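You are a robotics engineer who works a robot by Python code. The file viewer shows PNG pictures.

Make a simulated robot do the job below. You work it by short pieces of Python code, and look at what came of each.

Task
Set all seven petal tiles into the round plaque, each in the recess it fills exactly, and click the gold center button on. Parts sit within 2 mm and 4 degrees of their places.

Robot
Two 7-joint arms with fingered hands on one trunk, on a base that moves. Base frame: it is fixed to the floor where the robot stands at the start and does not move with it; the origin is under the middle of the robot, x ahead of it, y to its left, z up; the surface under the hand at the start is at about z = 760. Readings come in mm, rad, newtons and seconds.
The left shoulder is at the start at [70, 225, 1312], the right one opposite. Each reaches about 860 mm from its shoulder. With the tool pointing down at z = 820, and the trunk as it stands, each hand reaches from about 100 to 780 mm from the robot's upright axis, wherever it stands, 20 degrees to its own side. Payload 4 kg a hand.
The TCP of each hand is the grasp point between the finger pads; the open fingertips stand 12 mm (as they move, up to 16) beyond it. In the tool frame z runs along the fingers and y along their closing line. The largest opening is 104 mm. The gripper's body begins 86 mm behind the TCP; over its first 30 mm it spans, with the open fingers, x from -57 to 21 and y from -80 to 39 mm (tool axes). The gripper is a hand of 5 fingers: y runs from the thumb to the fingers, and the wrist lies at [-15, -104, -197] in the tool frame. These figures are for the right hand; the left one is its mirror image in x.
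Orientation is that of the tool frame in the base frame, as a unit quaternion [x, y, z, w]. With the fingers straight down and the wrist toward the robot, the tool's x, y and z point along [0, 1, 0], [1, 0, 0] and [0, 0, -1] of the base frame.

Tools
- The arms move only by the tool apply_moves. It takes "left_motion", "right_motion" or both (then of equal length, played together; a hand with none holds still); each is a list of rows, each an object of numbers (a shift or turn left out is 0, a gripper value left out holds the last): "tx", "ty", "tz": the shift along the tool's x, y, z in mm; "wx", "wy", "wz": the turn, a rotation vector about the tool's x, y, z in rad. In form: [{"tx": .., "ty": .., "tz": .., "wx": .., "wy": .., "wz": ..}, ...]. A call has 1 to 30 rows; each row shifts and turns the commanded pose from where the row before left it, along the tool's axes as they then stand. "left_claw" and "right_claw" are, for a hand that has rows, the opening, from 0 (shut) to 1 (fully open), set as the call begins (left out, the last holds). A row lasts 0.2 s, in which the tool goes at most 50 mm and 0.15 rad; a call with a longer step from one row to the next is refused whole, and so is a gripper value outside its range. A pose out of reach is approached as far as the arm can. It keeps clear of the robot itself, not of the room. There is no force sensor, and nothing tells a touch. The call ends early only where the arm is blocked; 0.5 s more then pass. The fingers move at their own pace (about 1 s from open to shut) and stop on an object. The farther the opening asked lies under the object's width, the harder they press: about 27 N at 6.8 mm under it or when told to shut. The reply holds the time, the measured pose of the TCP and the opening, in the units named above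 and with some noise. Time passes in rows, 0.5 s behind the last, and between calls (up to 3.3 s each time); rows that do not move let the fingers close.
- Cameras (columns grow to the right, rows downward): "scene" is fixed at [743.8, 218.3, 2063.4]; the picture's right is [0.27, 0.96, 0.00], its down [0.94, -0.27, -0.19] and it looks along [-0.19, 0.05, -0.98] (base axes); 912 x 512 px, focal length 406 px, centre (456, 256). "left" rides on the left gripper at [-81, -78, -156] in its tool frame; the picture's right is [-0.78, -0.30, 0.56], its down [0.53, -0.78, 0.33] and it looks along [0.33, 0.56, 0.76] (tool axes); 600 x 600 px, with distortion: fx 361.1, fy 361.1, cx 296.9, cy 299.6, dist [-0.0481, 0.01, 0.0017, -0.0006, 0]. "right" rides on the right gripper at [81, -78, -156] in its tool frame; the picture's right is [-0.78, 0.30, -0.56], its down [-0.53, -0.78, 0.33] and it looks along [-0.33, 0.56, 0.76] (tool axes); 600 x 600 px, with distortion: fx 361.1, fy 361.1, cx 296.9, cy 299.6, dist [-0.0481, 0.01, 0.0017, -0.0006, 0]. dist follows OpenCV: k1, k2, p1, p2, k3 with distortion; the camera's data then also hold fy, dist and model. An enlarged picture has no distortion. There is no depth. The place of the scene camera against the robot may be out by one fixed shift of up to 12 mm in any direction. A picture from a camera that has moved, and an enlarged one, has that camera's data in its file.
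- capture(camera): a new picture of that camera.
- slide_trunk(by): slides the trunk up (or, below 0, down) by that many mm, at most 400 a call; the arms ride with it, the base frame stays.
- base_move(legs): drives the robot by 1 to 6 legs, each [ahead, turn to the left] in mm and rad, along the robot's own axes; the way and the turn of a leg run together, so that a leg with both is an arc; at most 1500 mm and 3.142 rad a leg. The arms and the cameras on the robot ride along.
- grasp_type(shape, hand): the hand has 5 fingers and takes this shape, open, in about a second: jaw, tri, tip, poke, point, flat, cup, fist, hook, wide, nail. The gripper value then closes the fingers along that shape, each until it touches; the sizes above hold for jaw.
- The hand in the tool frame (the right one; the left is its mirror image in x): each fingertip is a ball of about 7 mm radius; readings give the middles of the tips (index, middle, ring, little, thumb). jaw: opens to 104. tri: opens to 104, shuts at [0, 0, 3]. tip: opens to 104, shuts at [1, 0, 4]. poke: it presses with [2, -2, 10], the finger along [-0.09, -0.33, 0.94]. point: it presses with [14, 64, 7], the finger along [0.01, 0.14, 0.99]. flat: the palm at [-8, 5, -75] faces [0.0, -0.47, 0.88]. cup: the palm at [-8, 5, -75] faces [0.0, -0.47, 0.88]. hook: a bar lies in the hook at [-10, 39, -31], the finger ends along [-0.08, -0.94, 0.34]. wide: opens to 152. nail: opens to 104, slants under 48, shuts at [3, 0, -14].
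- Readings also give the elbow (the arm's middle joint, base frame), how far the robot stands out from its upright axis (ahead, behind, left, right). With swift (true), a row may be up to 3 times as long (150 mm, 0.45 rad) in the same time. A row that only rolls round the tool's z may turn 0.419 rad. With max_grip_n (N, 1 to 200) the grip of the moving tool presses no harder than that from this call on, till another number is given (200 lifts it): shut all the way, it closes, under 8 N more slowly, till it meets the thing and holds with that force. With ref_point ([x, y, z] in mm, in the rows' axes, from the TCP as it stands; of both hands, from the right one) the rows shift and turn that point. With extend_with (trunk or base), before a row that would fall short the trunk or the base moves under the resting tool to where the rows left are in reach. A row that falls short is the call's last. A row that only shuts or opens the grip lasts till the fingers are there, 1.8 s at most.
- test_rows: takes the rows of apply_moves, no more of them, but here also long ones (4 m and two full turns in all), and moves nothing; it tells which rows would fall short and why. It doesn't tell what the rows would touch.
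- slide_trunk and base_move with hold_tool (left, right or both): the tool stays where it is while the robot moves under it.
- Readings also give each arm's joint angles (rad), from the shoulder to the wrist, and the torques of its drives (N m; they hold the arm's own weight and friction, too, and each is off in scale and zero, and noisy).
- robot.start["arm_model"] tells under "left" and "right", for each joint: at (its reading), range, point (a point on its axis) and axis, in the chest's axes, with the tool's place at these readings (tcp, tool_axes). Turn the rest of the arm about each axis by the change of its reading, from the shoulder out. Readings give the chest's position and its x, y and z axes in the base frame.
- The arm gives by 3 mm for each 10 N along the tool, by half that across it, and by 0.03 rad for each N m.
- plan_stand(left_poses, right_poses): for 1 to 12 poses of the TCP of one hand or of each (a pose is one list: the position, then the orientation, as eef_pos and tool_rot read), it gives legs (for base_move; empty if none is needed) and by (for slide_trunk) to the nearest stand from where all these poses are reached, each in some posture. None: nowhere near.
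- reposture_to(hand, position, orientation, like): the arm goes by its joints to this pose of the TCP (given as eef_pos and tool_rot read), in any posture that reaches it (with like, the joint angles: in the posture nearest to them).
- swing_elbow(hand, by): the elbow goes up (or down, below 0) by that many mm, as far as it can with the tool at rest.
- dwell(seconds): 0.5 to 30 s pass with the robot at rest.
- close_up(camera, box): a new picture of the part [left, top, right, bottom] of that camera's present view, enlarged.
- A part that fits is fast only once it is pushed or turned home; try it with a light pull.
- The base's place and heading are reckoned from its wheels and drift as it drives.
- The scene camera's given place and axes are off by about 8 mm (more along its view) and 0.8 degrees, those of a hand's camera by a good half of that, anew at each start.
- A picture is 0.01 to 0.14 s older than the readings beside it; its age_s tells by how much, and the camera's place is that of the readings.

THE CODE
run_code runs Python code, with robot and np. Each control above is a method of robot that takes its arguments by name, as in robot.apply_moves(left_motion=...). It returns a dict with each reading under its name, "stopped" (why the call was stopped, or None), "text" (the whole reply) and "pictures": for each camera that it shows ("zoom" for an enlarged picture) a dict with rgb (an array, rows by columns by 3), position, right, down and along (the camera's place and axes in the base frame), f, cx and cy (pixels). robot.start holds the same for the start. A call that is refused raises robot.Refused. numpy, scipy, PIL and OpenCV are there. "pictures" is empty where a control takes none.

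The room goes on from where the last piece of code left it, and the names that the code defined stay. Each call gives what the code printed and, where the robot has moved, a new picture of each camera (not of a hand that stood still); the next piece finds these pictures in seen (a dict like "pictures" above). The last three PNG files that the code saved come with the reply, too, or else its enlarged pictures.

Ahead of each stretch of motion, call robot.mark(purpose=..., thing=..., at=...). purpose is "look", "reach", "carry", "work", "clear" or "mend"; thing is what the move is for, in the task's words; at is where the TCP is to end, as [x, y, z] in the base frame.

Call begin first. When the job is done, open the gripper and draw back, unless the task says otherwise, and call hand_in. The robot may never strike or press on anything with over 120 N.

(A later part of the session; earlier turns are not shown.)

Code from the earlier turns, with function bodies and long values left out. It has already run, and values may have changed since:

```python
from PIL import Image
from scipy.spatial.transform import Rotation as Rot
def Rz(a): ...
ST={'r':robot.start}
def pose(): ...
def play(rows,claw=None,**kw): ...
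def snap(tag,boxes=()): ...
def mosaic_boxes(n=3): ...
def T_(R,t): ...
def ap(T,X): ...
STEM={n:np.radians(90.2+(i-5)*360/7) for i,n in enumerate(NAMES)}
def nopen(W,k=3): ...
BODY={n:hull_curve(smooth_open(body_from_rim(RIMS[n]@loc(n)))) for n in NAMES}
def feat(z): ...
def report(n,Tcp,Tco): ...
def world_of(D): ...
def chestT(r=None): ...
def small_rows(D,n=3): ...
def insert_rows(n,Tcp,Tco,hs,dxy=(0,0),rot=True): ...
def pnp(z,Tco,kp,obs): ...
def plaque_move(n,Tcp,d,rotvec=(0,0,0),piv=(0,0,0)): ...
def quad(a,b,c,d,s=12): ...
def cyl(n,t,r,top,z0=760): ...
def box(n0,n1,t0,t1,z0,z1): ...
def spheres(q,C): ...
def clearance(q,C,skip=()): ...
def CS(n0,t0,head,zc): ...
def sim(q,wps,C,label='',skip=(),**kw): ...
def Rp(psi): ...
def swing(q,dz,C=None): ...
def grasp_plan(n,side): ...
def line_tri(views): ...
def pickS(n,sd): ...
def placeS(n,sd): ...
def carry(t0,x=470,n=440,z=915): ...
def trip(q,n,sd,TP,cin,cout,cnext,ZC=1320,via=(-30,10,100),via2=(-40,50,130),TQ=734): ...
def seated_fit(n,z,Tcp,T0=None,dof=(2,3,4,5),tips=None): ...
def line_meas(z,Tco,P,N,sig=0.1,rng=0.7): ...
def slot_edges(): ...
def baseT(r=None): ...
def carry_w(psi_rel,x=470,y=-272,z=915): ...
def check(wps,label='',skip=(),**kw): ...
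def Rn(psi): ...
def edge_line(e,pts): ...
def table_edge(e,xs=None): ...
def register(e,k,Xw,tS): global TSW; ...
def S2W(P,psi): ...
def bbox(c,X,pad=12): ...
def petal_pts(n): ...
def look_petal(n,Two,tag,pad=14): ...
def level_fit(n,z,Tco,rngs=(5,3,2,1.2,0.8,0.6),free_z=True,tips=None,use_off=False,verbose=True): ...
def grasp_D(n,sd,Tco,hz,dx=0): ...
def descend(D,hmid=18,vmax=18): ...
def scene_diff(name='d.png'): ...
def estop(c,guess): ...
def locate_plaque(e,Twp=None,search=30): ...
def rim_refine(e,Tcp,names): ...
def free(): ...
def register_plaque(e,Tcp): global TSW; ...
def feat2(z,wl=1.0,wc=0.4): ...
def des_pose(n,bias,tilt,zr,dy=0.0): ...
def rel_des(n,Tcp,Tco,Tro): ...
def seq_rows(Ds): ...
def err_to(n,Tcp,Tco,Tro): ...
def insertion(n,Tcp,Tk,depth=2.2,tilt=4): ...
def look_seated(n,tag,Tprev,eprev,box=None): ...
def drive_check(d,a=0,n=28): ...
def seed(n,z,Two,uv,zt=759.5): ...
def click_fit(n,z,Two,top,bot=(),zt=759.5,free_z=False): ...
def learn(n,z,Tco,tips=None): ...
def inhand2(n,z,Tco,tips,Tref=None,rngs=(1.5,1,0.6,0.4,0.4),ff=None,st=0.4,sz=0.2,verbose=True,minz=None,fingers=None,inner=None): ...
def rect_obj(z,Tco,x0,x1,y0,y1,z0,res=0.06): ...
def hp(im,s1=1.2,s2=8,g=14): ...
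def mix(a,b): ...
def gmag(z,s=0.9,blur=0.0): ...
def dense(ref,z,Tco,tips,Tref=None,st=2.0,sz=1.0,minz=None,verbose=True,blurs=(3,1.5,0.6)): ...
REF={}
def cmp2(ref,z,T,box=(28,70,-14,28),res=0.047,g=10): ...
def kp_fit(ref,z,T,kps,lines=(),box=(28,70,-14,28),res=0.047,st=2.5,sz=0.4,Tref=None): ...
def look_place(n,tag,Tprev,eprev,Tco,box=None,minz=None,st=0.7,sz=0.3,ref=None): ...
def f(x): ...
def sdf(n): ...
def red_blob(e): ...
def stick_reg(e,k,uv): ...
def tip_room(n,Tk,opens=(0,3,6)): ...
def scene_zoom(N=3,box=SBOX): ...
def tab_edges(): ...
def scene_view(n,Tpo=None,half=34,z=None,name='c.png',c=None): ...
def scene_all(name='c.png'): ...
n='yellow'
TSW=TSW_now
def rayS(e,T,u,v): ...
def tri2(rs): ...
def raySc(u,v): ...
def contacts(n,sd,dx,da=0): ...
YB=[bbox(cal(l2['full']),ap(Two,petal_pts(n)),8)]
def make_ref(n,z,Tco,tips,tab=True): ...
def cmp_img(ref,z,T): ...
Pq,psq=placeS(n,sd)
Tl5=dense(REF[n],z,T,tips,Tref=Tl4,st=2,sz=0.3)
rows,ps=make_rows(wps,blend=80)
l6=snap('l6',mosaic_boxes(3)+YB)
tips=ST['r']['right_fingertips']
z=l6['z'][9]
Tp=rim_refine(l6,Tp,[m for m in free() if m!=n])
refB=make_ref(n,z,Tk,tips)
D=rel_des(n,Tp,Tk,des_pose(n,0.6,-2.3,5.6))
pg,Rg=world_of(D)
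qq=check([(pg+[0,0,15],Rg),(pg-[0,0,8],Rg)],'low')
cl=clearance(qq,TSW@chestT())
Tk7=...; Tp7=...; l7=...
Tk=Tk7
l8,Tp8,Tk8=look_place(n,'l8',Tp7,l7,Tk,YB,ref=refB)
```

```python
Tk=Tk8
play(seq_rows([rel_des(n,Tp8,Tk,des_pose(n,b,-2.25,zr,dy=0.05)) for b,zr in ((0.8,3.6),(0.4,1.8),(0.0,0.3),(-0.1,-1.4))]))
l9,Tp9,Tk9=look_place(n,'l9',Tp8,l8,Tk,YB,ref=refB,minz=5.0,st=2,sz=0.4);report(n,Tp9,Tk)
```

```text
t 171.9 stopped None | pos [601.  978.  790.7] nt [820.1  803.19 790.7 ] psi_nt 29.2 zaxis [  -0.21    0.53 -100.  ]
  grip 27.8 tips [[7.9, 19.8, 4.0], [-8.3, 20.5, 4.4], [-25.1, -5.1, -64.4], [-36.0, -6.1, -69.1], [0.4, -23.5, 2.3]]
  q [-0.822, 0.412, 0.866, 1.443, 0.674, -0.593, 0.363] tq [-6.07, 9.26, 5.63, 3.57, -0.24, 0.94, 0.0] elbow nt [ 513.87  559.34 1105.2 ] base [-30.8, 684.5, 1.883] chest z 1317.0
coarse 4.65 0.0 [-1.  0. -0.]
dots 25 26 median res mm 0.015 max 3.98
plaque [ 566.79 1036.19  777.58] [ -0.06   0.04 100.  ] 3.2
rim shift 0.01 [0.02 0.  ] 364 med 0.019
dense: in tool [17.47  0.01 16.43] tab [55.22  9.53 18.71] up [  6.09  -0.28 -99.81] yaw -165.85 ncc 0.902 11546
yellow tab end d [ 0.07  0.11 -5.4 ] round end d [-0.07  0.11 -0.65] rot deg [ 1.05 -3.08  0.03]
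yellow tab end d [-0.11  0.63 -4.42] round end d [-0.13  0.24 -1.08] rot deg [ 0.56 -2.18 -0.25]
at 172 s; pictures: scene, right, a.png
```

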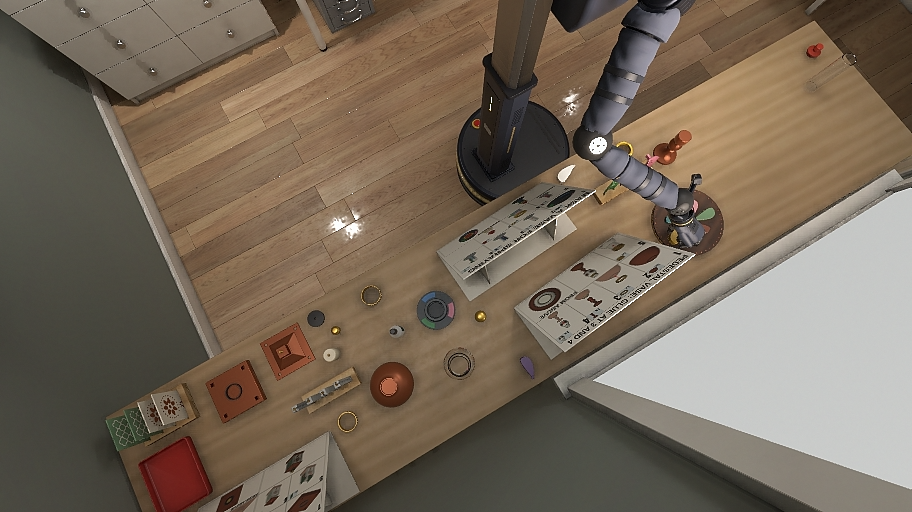

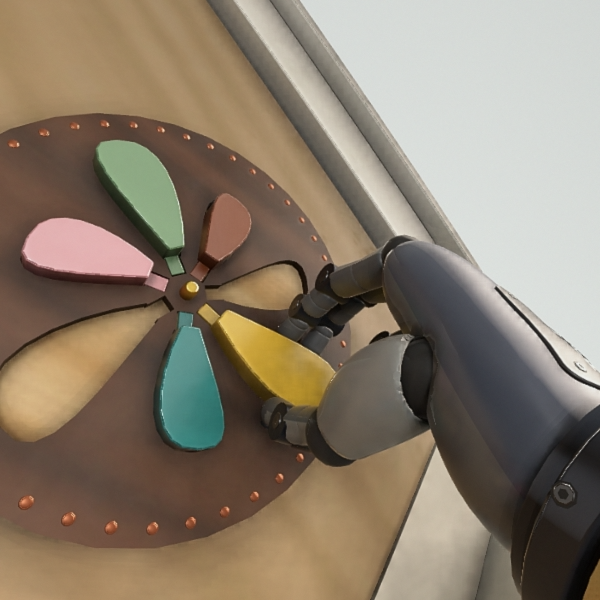

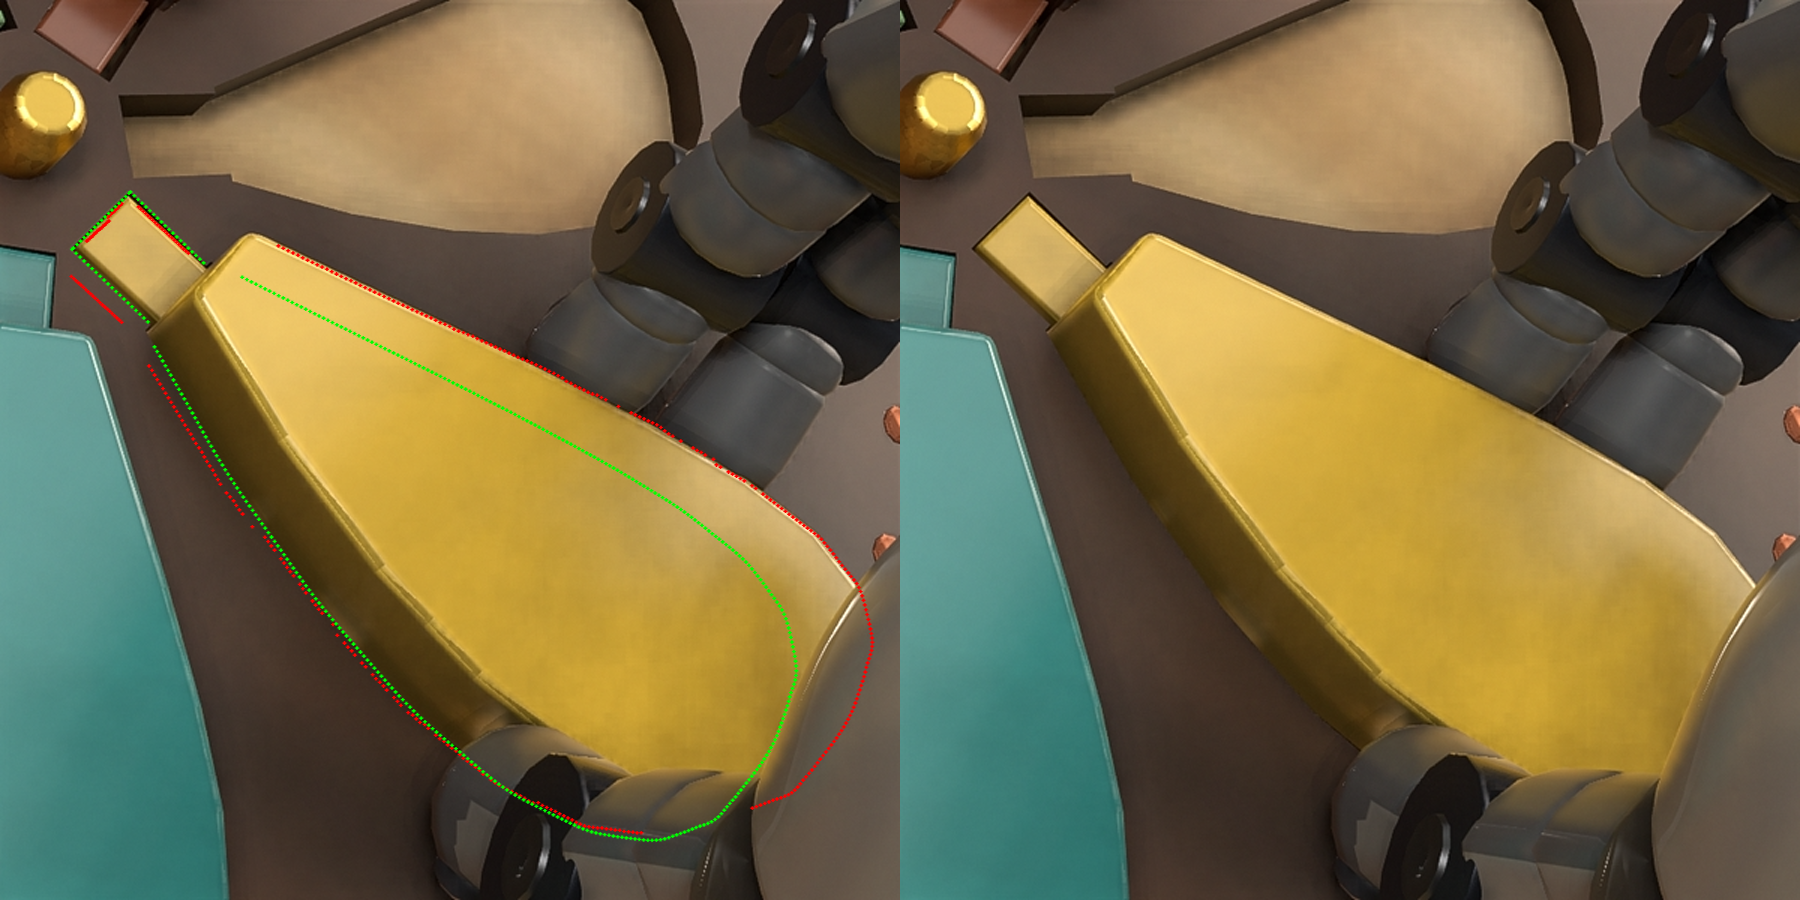

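```python
def edge_state(n,Tp_,Tk_):
    E=np.linalg.inv(Tp_@T_(Rz(STEM[n]),[0,0,0]))@Tk_;B=BODY[n];N=nopen(B);Bp=np.c_[B-0.75*N,0*B[:,0]];X=ap(E,Bp);gap=0.75-((X-Bp)[:,:2]*N).sum(1)
    for i in range(0,len(B),14): print(B[i].round(),'z',X[i,2].round(1),'gap',gap[i].round(2),end=' | ')
    print()
edge_state(n,Tp9,Tk9)
scene_view(n,np.linalg.inv(Tp9)@Tk9,c=[75,5,3],half=40);
```

```text
[22. -6.] z -4.9 gap 0.87 | [29. -8.] z -4.6 gap 0.87 | [ 35. -10.] z -4.3 gap 0.87 | [ 42. -11.] z -3.9 gap 0.87 | [ 49. -13.] z -3.6 gap 0.86 | [ 56. -14.] z -3.2 gap 0.86 | [ 63. -14.] z -2.9 gap 0.86 | [ 70. -14.] z -2.5 gap 0.86 | [ 77. -13.] z -2.1 gap 0.86 | [ 84. -11.] z -1.7 gap 0.86 | [90. -7.] z -1.3 gap 0.86 | [94. -2.] z -1.0 gap 0.85 | [96.  5.] z -0.8 gap 0.83 | [96. 12.] z -0.7 gap 0.8 | [95. 18.] z -0.6 gap 0.76 | [89. 23.] z -0.8 gap 0.67 | [82. 24.] z -1.2 gap 0.64 | [75. 23.] z -1.5 gap 0.64 | [69. 21.] z -1.9 gap 0.64 | [62. 19.] z -2.3 gap 0.64 | [55. 17.] z -2.7 gap 0.64 | [49. 15.] z -3.1 gap 0.65 | [42. 13.] z -3.5 gap 0.65 | [35. 10.] z -3.9 gap 0.66 | [29.  8.] z -4.3 gap 0.66 |
at 172 s; pictures: c.png
```

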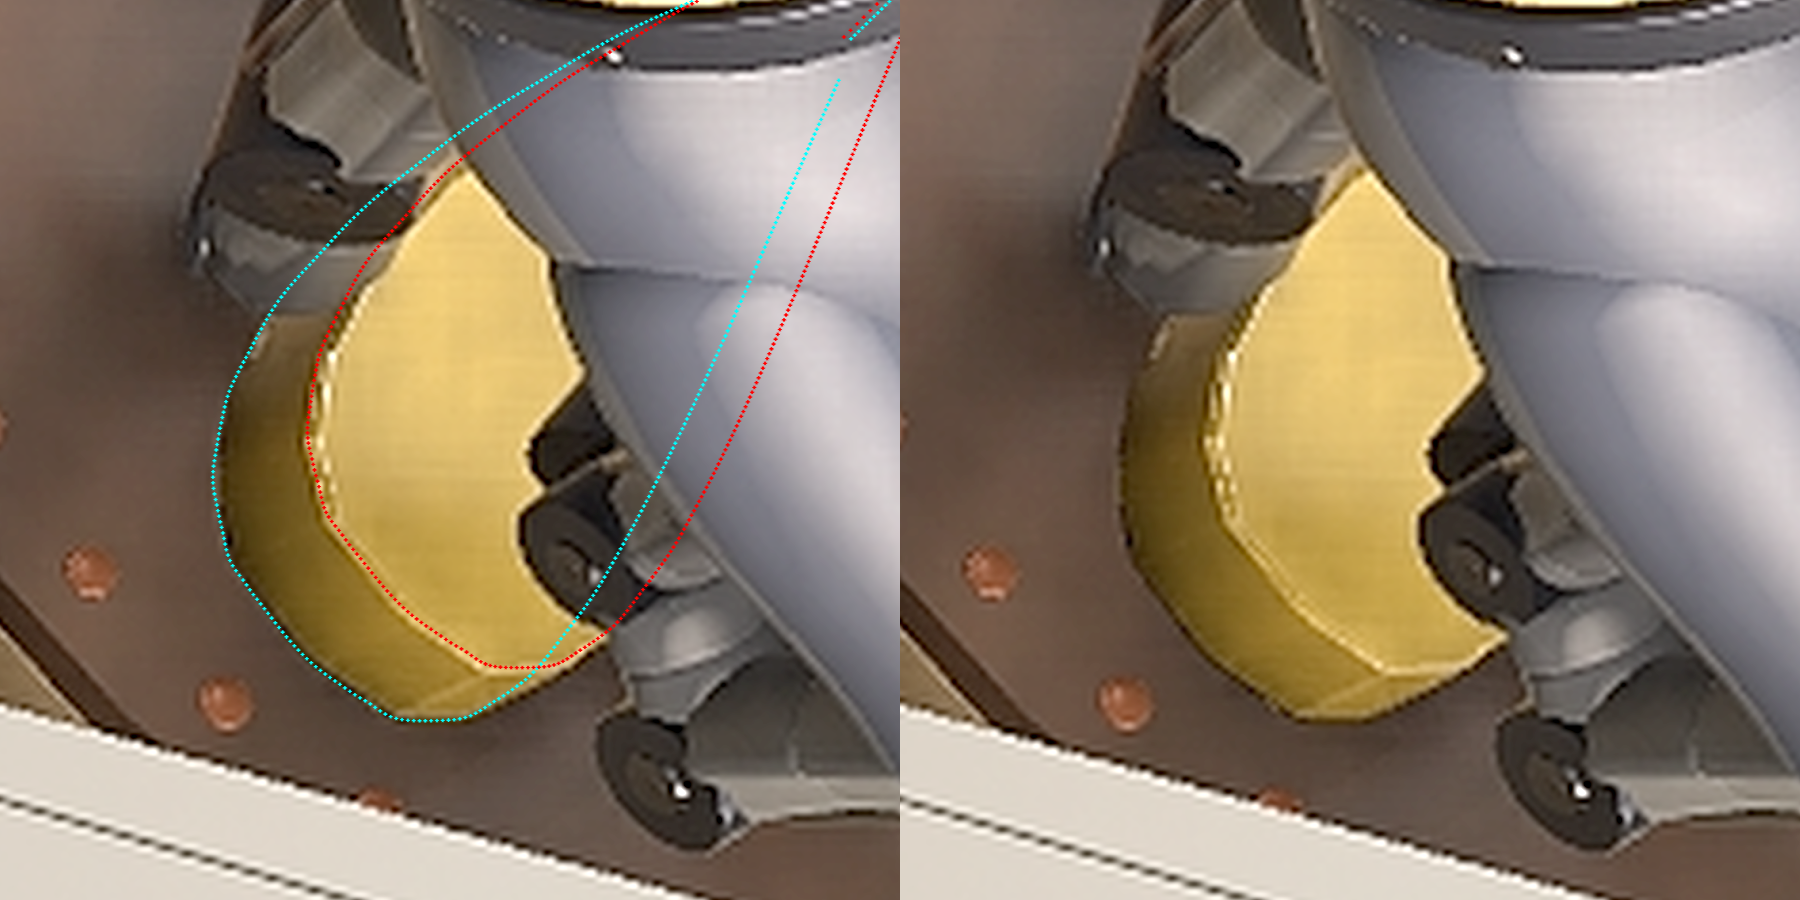

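```python
play(seq_rows([plaque_move(n,Tp9,np.array([-0.45,-0.25,-0.7]))]))
l10,Tp10,Tk10=look_place(n,'l10',Tp9,l9,Tk9,YB,ref=refB,minz=5.0,st=2,sz=0.4);report(n,Tp10,Tk9)
scene_view(n,np.linalg.inv(Tp10)@Tk10,c=[75,5,3],half=40);
```

```text
t 172.2 stopped None | pos [601.  978.2 790.4] nt [820.15 803.39 790.4 ] psi_nt 29.2 zaxis [  -0.21    0.53 -100.  ]
  grip 27.8 tips [[7.9, 19.8, 4.0], [-8.3, 20.5, 4.4], [-25.1, -5.1, -64.4], [-36.0, -6.1, -69.1], [-0.7, -24.3, 2.9]]
  q [-0.819, 0.414, 0.866, 1.442, 0.672, -0.593, 0.363] tq [-5.19, 9.35, 4.81, 4.11, -0.21, 0.87, 0.14] elbow nt [ 513.65  558.47 1105.2 ] base [-30.8, 684.5, 1.883] chest z 1317.0
coarse 4.83 0.0 [-1.  0. -0.]
dots 25 26 median res mm 0.014 max 3.98
plaque [ 566.8  1036.16  777.62] [ -0.06   0.06 100.  ] 3.2
rim shift 0.01 [ 0.01 -0.  ] 359 med 0.02
dense: in tool [17.1   0.08 16.52] tab [54.78  9.82 18.98] up [  6.58  -0.32 -99.78] yaw -165.5 ncc 0.834 11564
yellow tab end d [ 0.21  0.62 -5.99] round end d [ 0.11  0.08 -0.78] rot deg [ 1.16 -3.38 -0.32]
yellow tab end d [-0.14  0.23 -5.72] round end d [-0.28  0.21 -0.92] rot deg [ 1.07 -3.11  0.02]
at 172 s; pictures: scene, a.png, c.png
```

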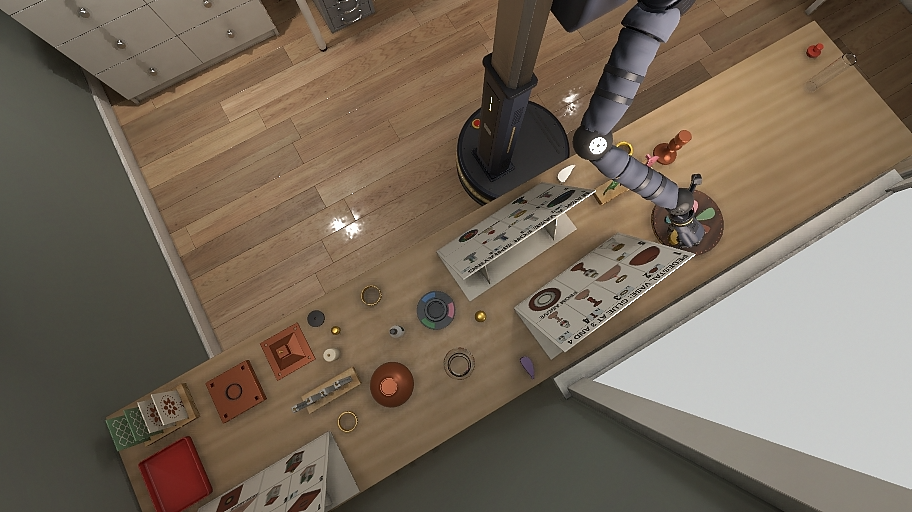

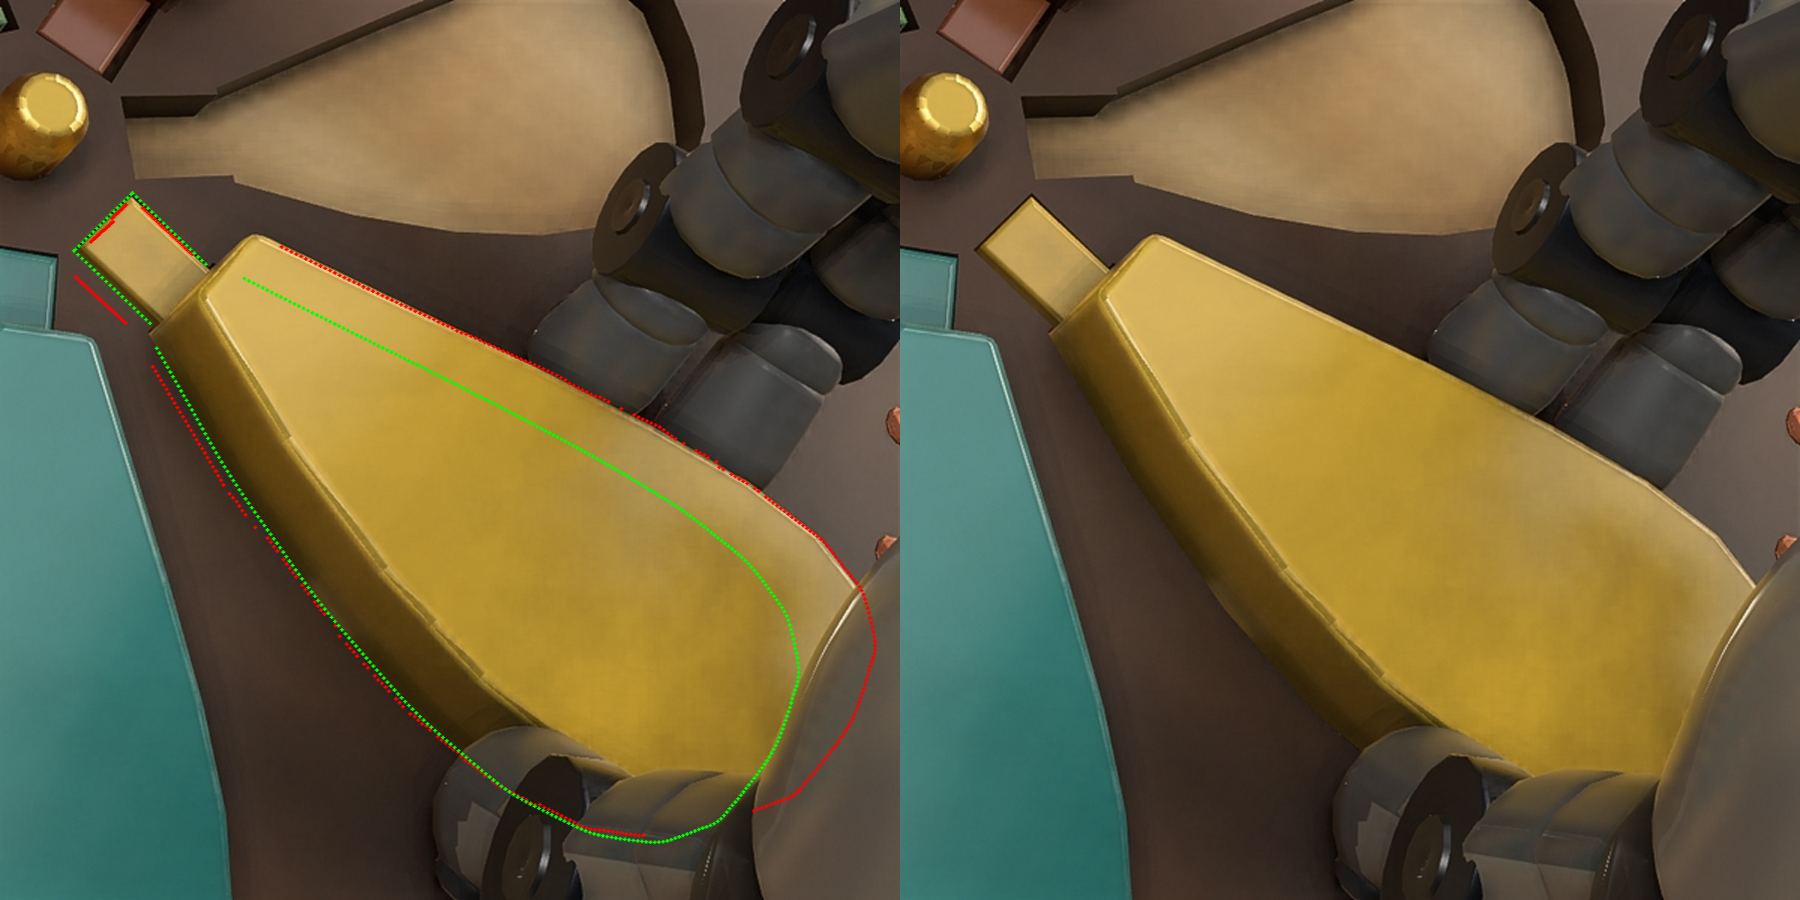

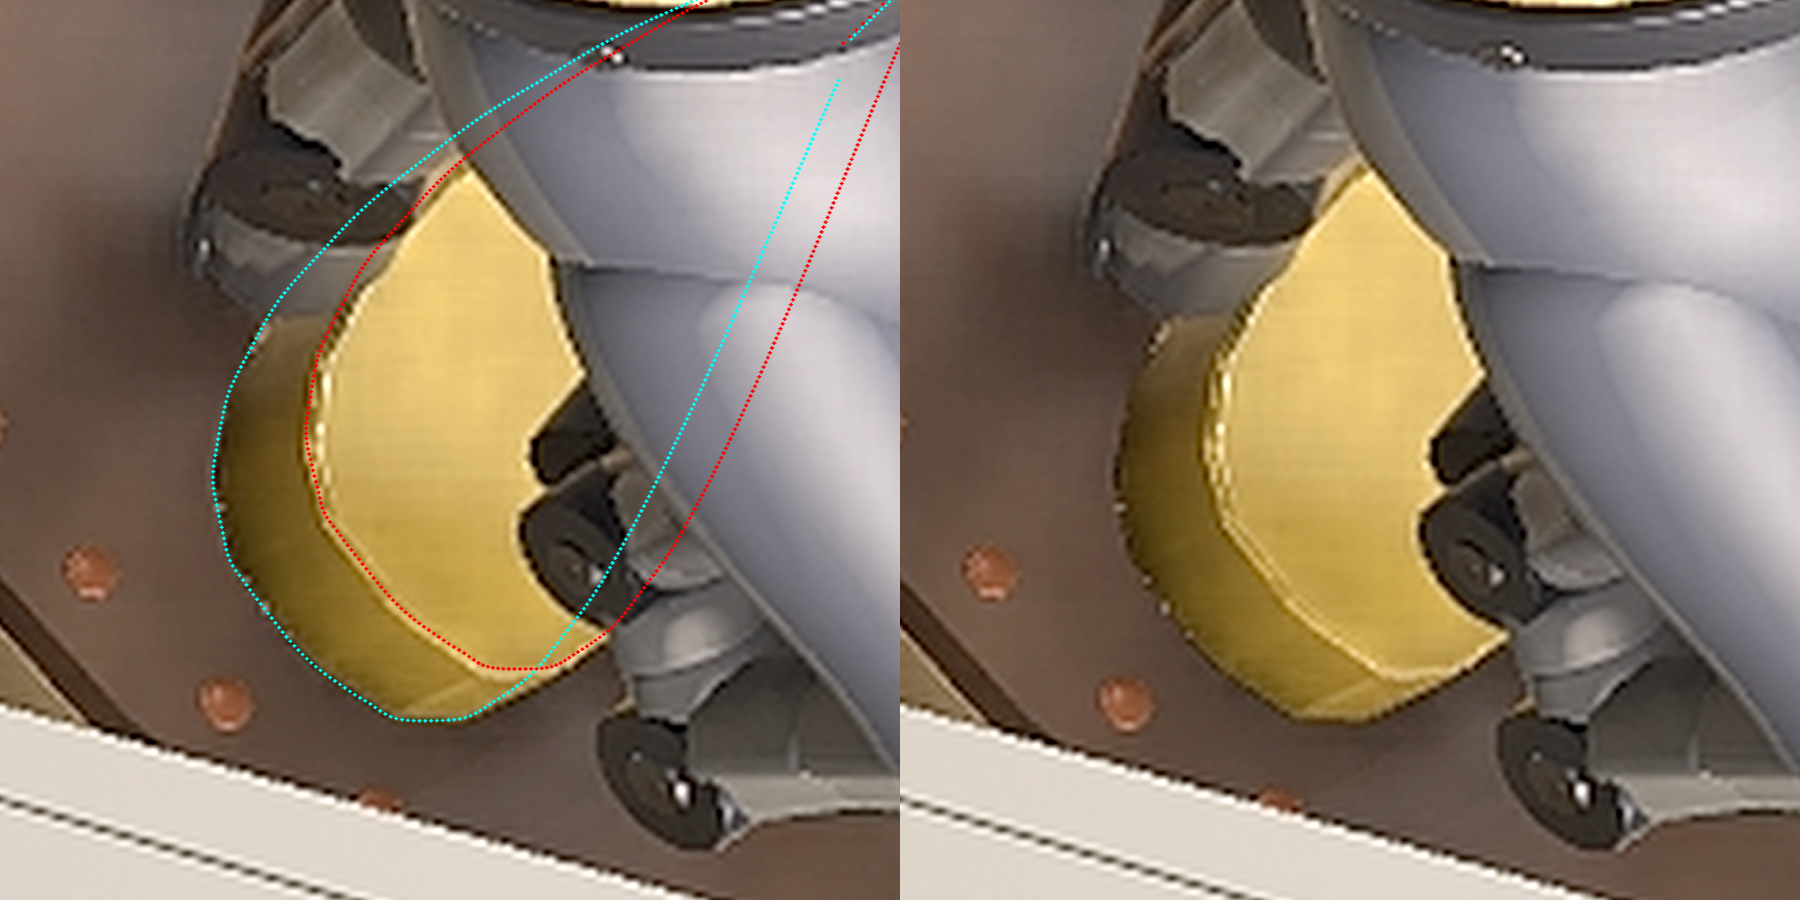

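```python
robot.mark(purpose='mend',thing='yellow petal tile',at=[float(x) for x in pose()[0]])
play(seq_rows([plaque_move(n,Tp10,np.array(d)) for d in ([-0.2,-0.2,1.2],[-0.5,-0.8,1.0],[-0.5,-0.7,-0.3])]))
l11,Tp11,Tk11=look_place(n,'l11',Tp10,l10,Tk10,YB,ref=refB,minz=5.0,st=3,sz=0.4);report(n,Tp11,Tk9)
scene_view(n,np.linalg.inv(Tp11)@Tk11,c=[75,5,3],half=40);
```

```text
t 173.1 stopped None | pos [601.9 977.7 790.4] nt [820.9  802.69 790.4 ] psi_nt 29.2 zaxis [  -0.21    0.53 -100.  ]
  grip 27.6 tips [[8.0, 20.9, 4.3], [-8.3, 20.5, 4.4], [-25.1, -5.1, -64.4], [-36.0, -6.1, -69.1], [-0.7, -24.3, 2.9]]
  q [-0.819, 0.41, 0.866, 1.445, 0.67, -0.595, 0.365] tq [-6.19, 8.5, 4.2, 3.3, -0.09, 0.79, 0.03] elbow nt [ 513.1  558.3 1104.8] base [-30.8, 684.5, 1.883] chest z 1317.0
coarse 4.89 0.0 [-1.  1. -0.]
dots 25 26 median res mm 0.014 max 3.79
plaque [ 566.55 1037.1   777.53] [  0.04   0.02 100.  ] 3.33
rim shift 0.012 [0.02 0.  ] 364 med 0.019
dense: in tool [16.78  0.33 16.6 ] tab [54.44 10.12 19.23] up [  6.82   0.66 -99.77] yaw -165.43 ncc 0.904 11559
yellow tab end d [ 0.03  0.41 -6.28] round end d [-0.08 -0.23 -0.79] rot deg [ 0.68 -3.62 -0.41]
yellow tab end d [-0.59 -0.35 -5.75] round end d [-0.72 -0.37 -0.99] rot deg [ 1.09 -3.08  0.01]
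at 173 s; pictures: scene, a.png, c.png
```

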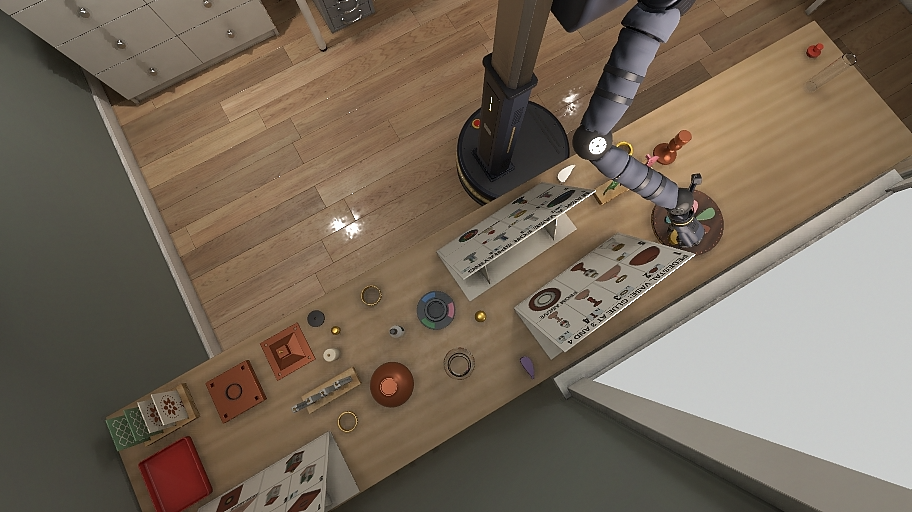

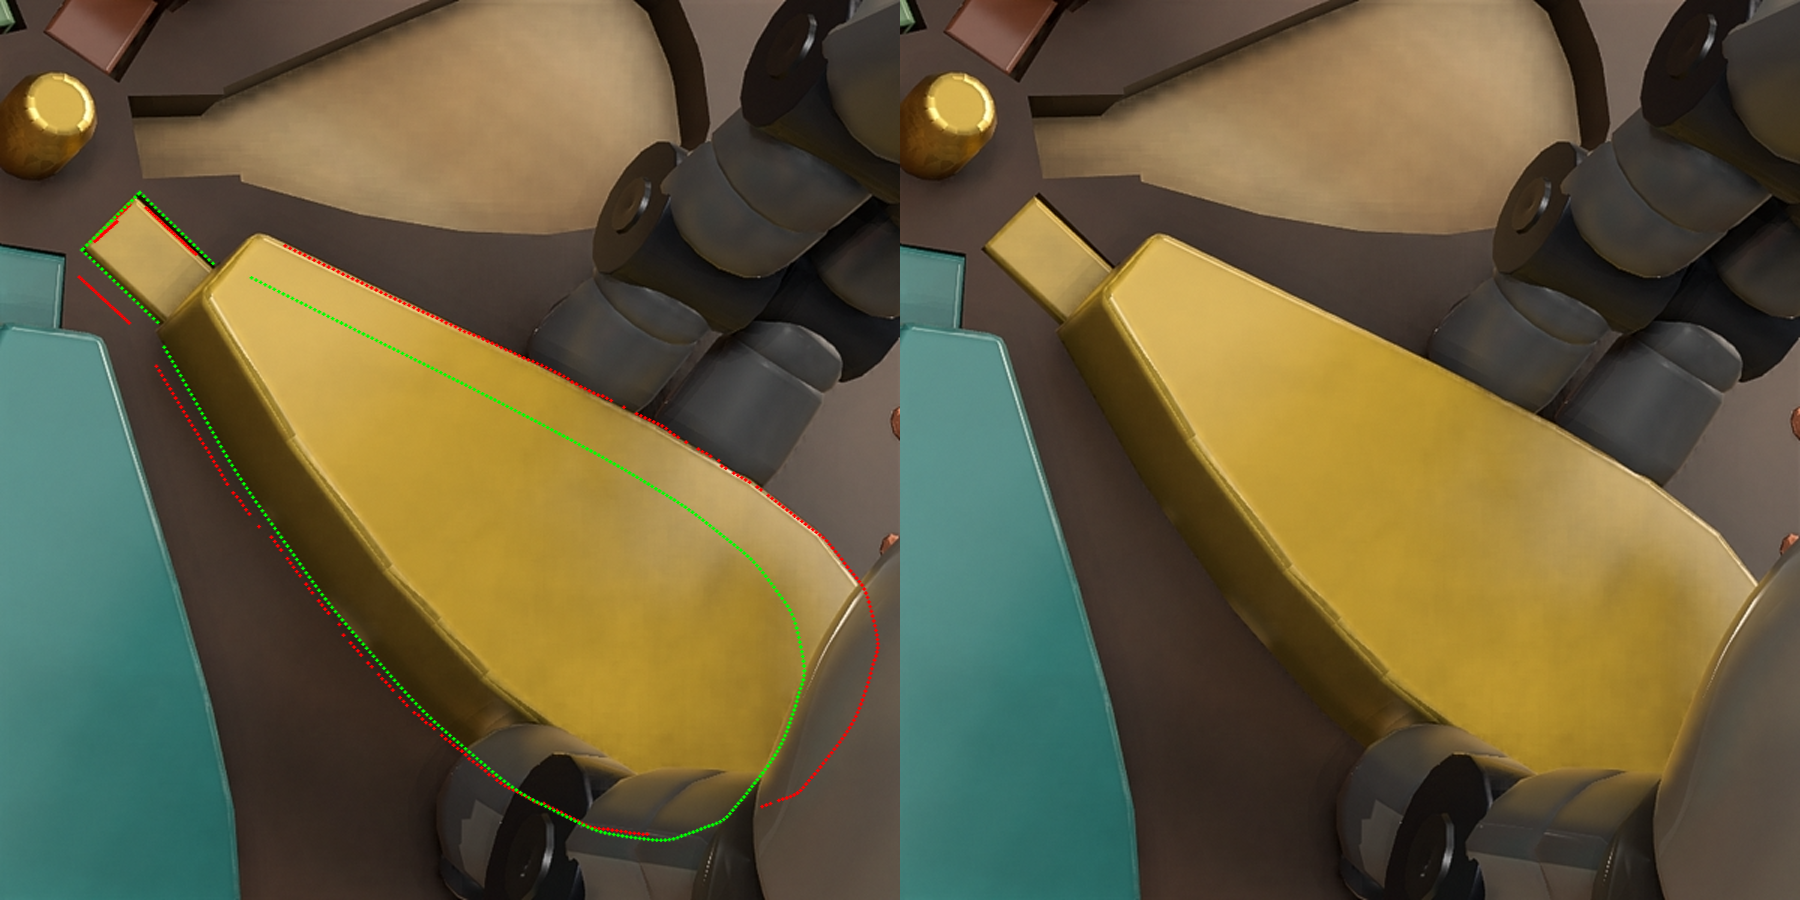

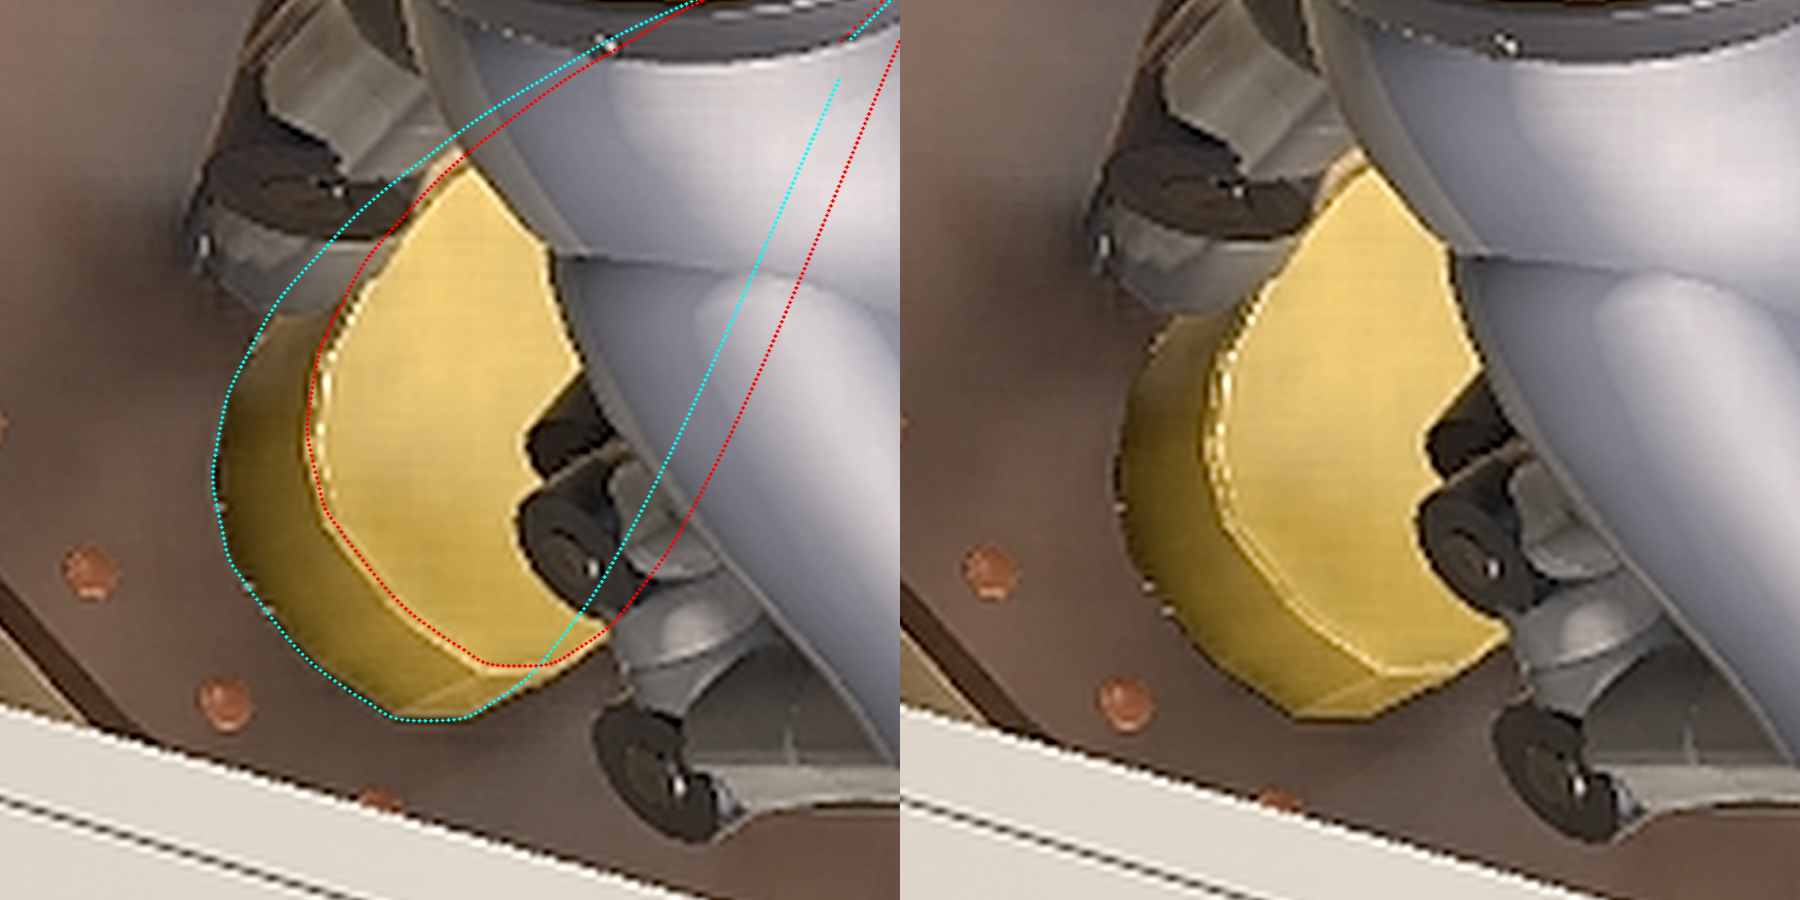

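```python
rv=np.array([0,0,-np.radians(0.45)]);piv=(14,0,0)
play(seq_rows([plaque_move(n,Tp11,np.array([0.0,0.0,2.0])),plaque_move(n,Tp11,np.array([0.1,0.1,2.3]),rotvec=rv,piv=piv)]))
l12,Tp12,Tk12=look_place(n,'l12',Tp11,l11,Tk11,YB,ref=refB,minz=5.0,st=3,sz=0.4);report(n,Tp12,Tk11)
scene_view(n,np.linalg.inv(Tp12)@Tk12,c=[75,5,3],half=40);
```

```text
t 173.8 stopped None | pos [601.  978.  792.1] nt [820.1  803.19 792.1 ] psi_nt 29.2 zaxis [  -0.21    0.53 -100.  ]
  grip 27.8 tips [[8.0, 20.9, 4.3], [-8.3, 20.5, 4.4], [-25.1, -5.1, -64.4], [-36.0, -6.1, -69.1], [-0.7, -24.3, 2.9]]
  q [-0.824, 0.41, 0.869, 1.454, 0.67, -0.6, 0.367] tq [-6.22, 8.37, 5.3, 3.79, -0.17, 0.79, 0.09] elbow nt [ 513.46  558.1  1108.9 ] base [-30.9, 684.5, 1.883] chest z 1316.9
coarse 4.95 0.0 [2. 0. 0.]
dots 25 25 median res mm 0.015 max 4.02
plaque [ 567.33 1036.73  779.4 ] [ -0.14  -0.24 100.  ] 3.16
rim shift 0.005 [ 0.01 -0.01] 366 med 0.019
dense: in tool [16.82  0.38 16.8 ] tab [54.51  9.94 19.82] up [  7.74   1.01 -99.7 ] yaw -165.76 ncc 0.925 11570
yellow tab end d [ 0.13 -0.03 -5.16] round end d [-0.09 -0.16  1.17] rot deg [ 0.54 -4.2  -0.06]
yellow tab end d [ 0.16  0.15 -4.57] round end d [ 0.04 -0.45  0.93] rot deg [ 0.62 -3.64 -0.39]
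at 174 s; pictures: scene, a.png, c.png
```

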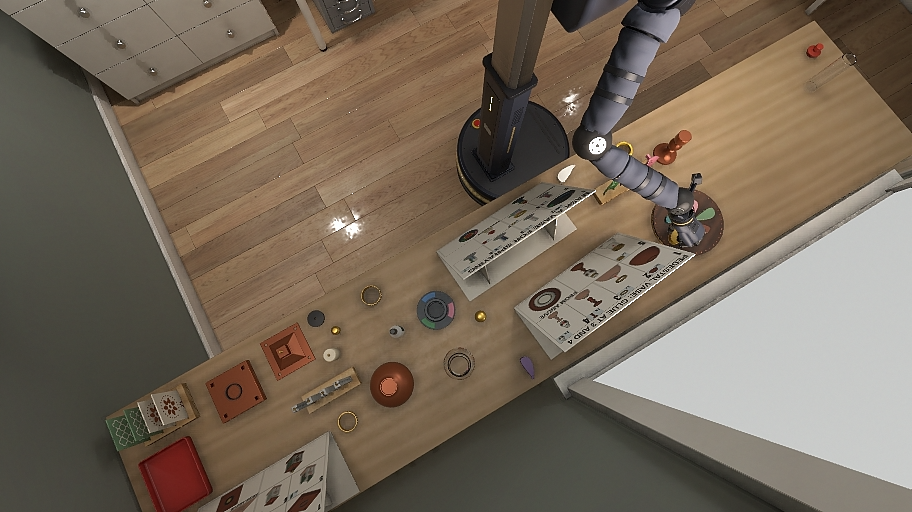

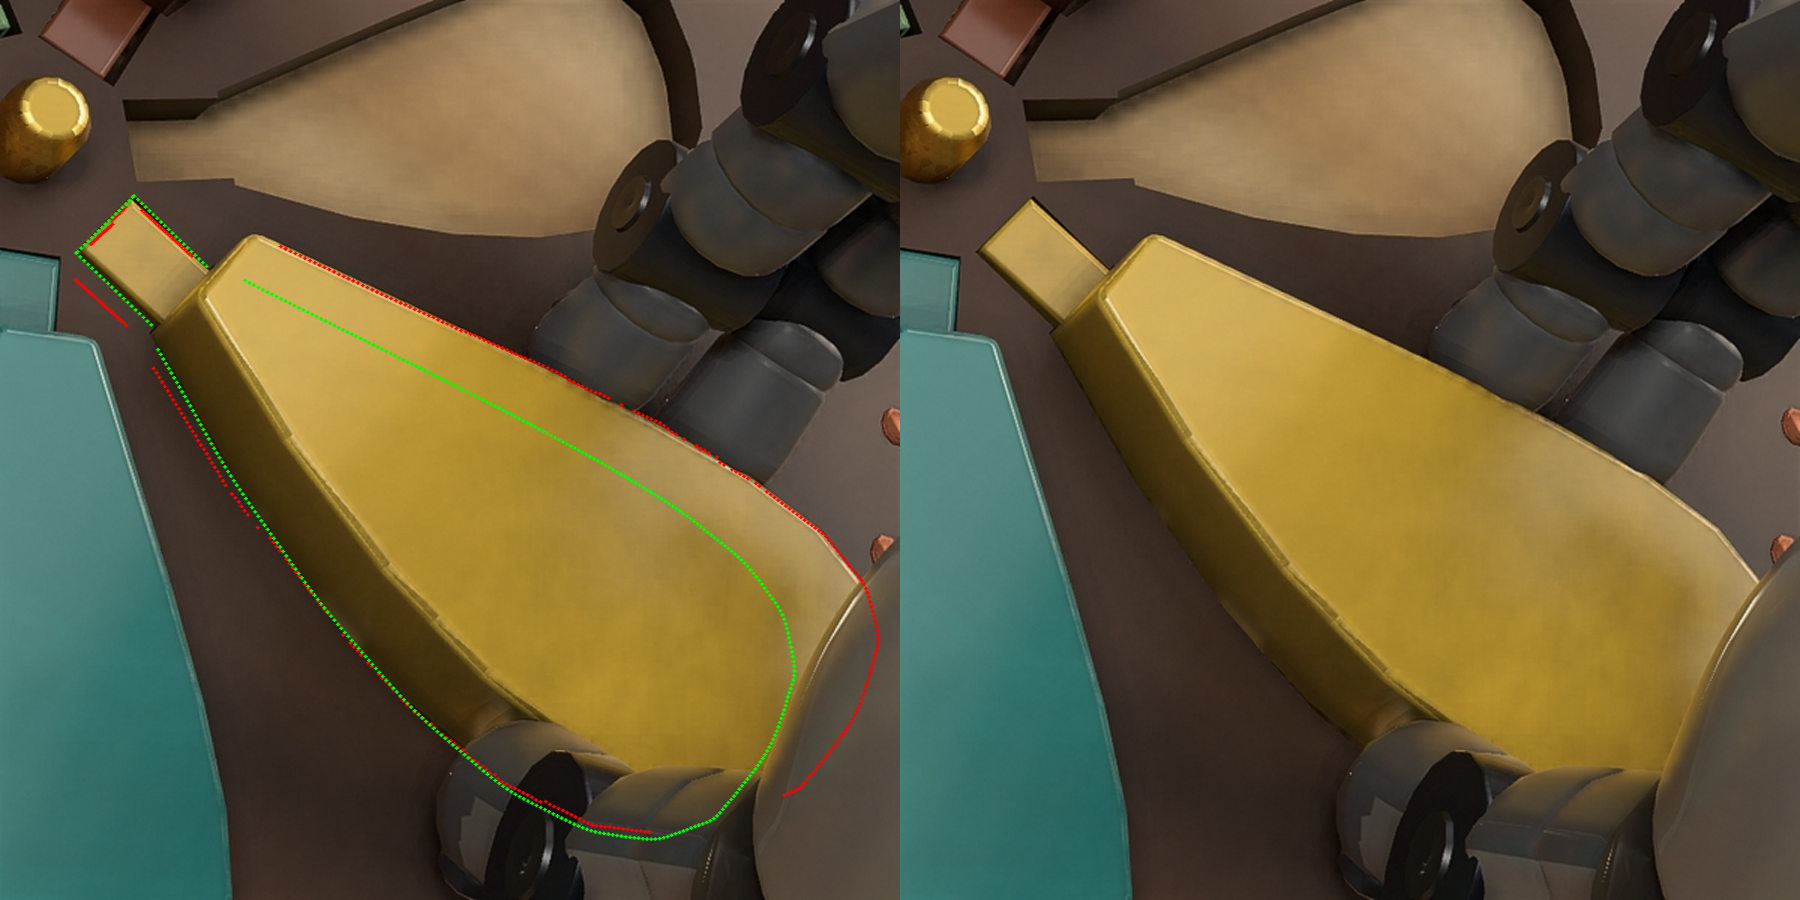

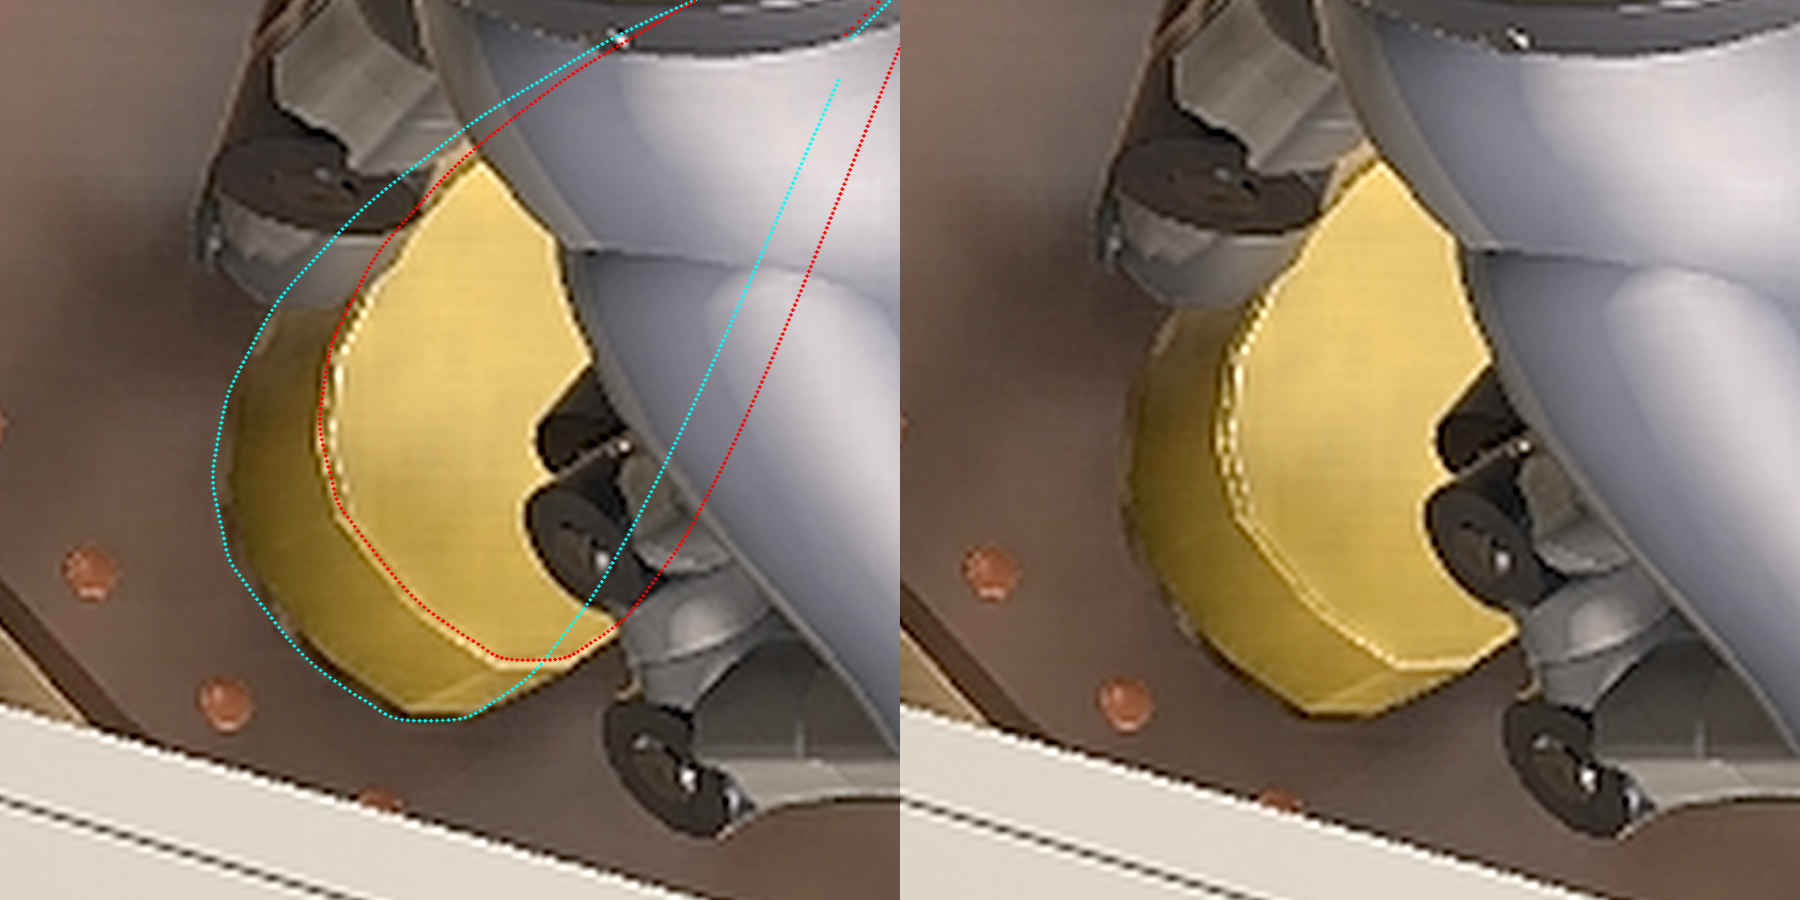

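```python
robot.mark(purpose='carry',thing='yellow petal tile',at=[float(x) for x in pose()[0]-[0,0,2]])
play(seq_rows([plaque_move(n,Tp12,np.array([0.0,-0.1,-2.3]))]))
robot.mark(purpose='clear',thing='yellow petal tile',at=[float(x) for x in carry_w(-55,490,-255,900)[0]])
play([dict()],claw=42/104)
l13,Tp13=look_seated(n,'l13',Tp12,l12,YB)
scene_view(n,T_(Rz(STEM[n]),[0,0,-5.9]),c=[75,5,3],half=40);
```

```text
t 174.3 stopped None | pos [602.1 978.  790.6] nt [821.17 802.93 790.6 ] psi_nt 29.2 zaxis [  -0.21    0.53 -100.  ]
  grip 28.6 tips [[8.0, 20.9, 4.3], [-9.2, 21.1, 4.0], [-25.1, -5.1, -64.4], [-36.0, -6.1, -69.1], [0.4, -23.8, 3.2]]
  q [-0.82, 0.41, 0.866, 1.447, 0.67, -0.593, 0.363] tq [-5.81, 8.89, 4.59, 4.01, 0.03, 0.63, 0.06] elbow nt [ 510.36  556.82 1104.6 ] base [-30.8, 684.5, 1.883] chest z 1317.0
t 175.8 stopped None | pos [601.2 978.5 790.6] nt [820.41 803.63 790.6 ] psi_nt 29.2 zaxis [  -0.21    0.53 -100.  ]
  grip 43.3 tips [[8.1, 27.3, 4.3], [-9.2, 27.9, 4.2], [-23.6, -5.6, -57.8], [-35.8, -9.0, -62.6], [0.6, -31.3, 2.4]]
  q [-0.819, 0.41, 0.864, 1.445, 0.67, -0.593, 0.363] tq [-6.29, 6.96, 4.38, 3.2, -0.14, 0.4, 0.03] elbow nt [ 510.36  556.82 1104.6 ] base [-30.8, 684.5, 1.883] chest z 1317.0
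coarse 4.7 0.5 [ 0. -1.  0.]
dots 23 24 median res mm 0.01 max 4.0
plaque [ 567.64 1035.58  778.47] [ -0.12   0.12 100.  ] 3.33
yellow tab end d [-0.26  0.9  -6.  ] round end d [-0.28  1.09 -6.  ] rot deg [0.   0.   0.13]
at 176 s; pictures: scene, right, a.png, c.png
```

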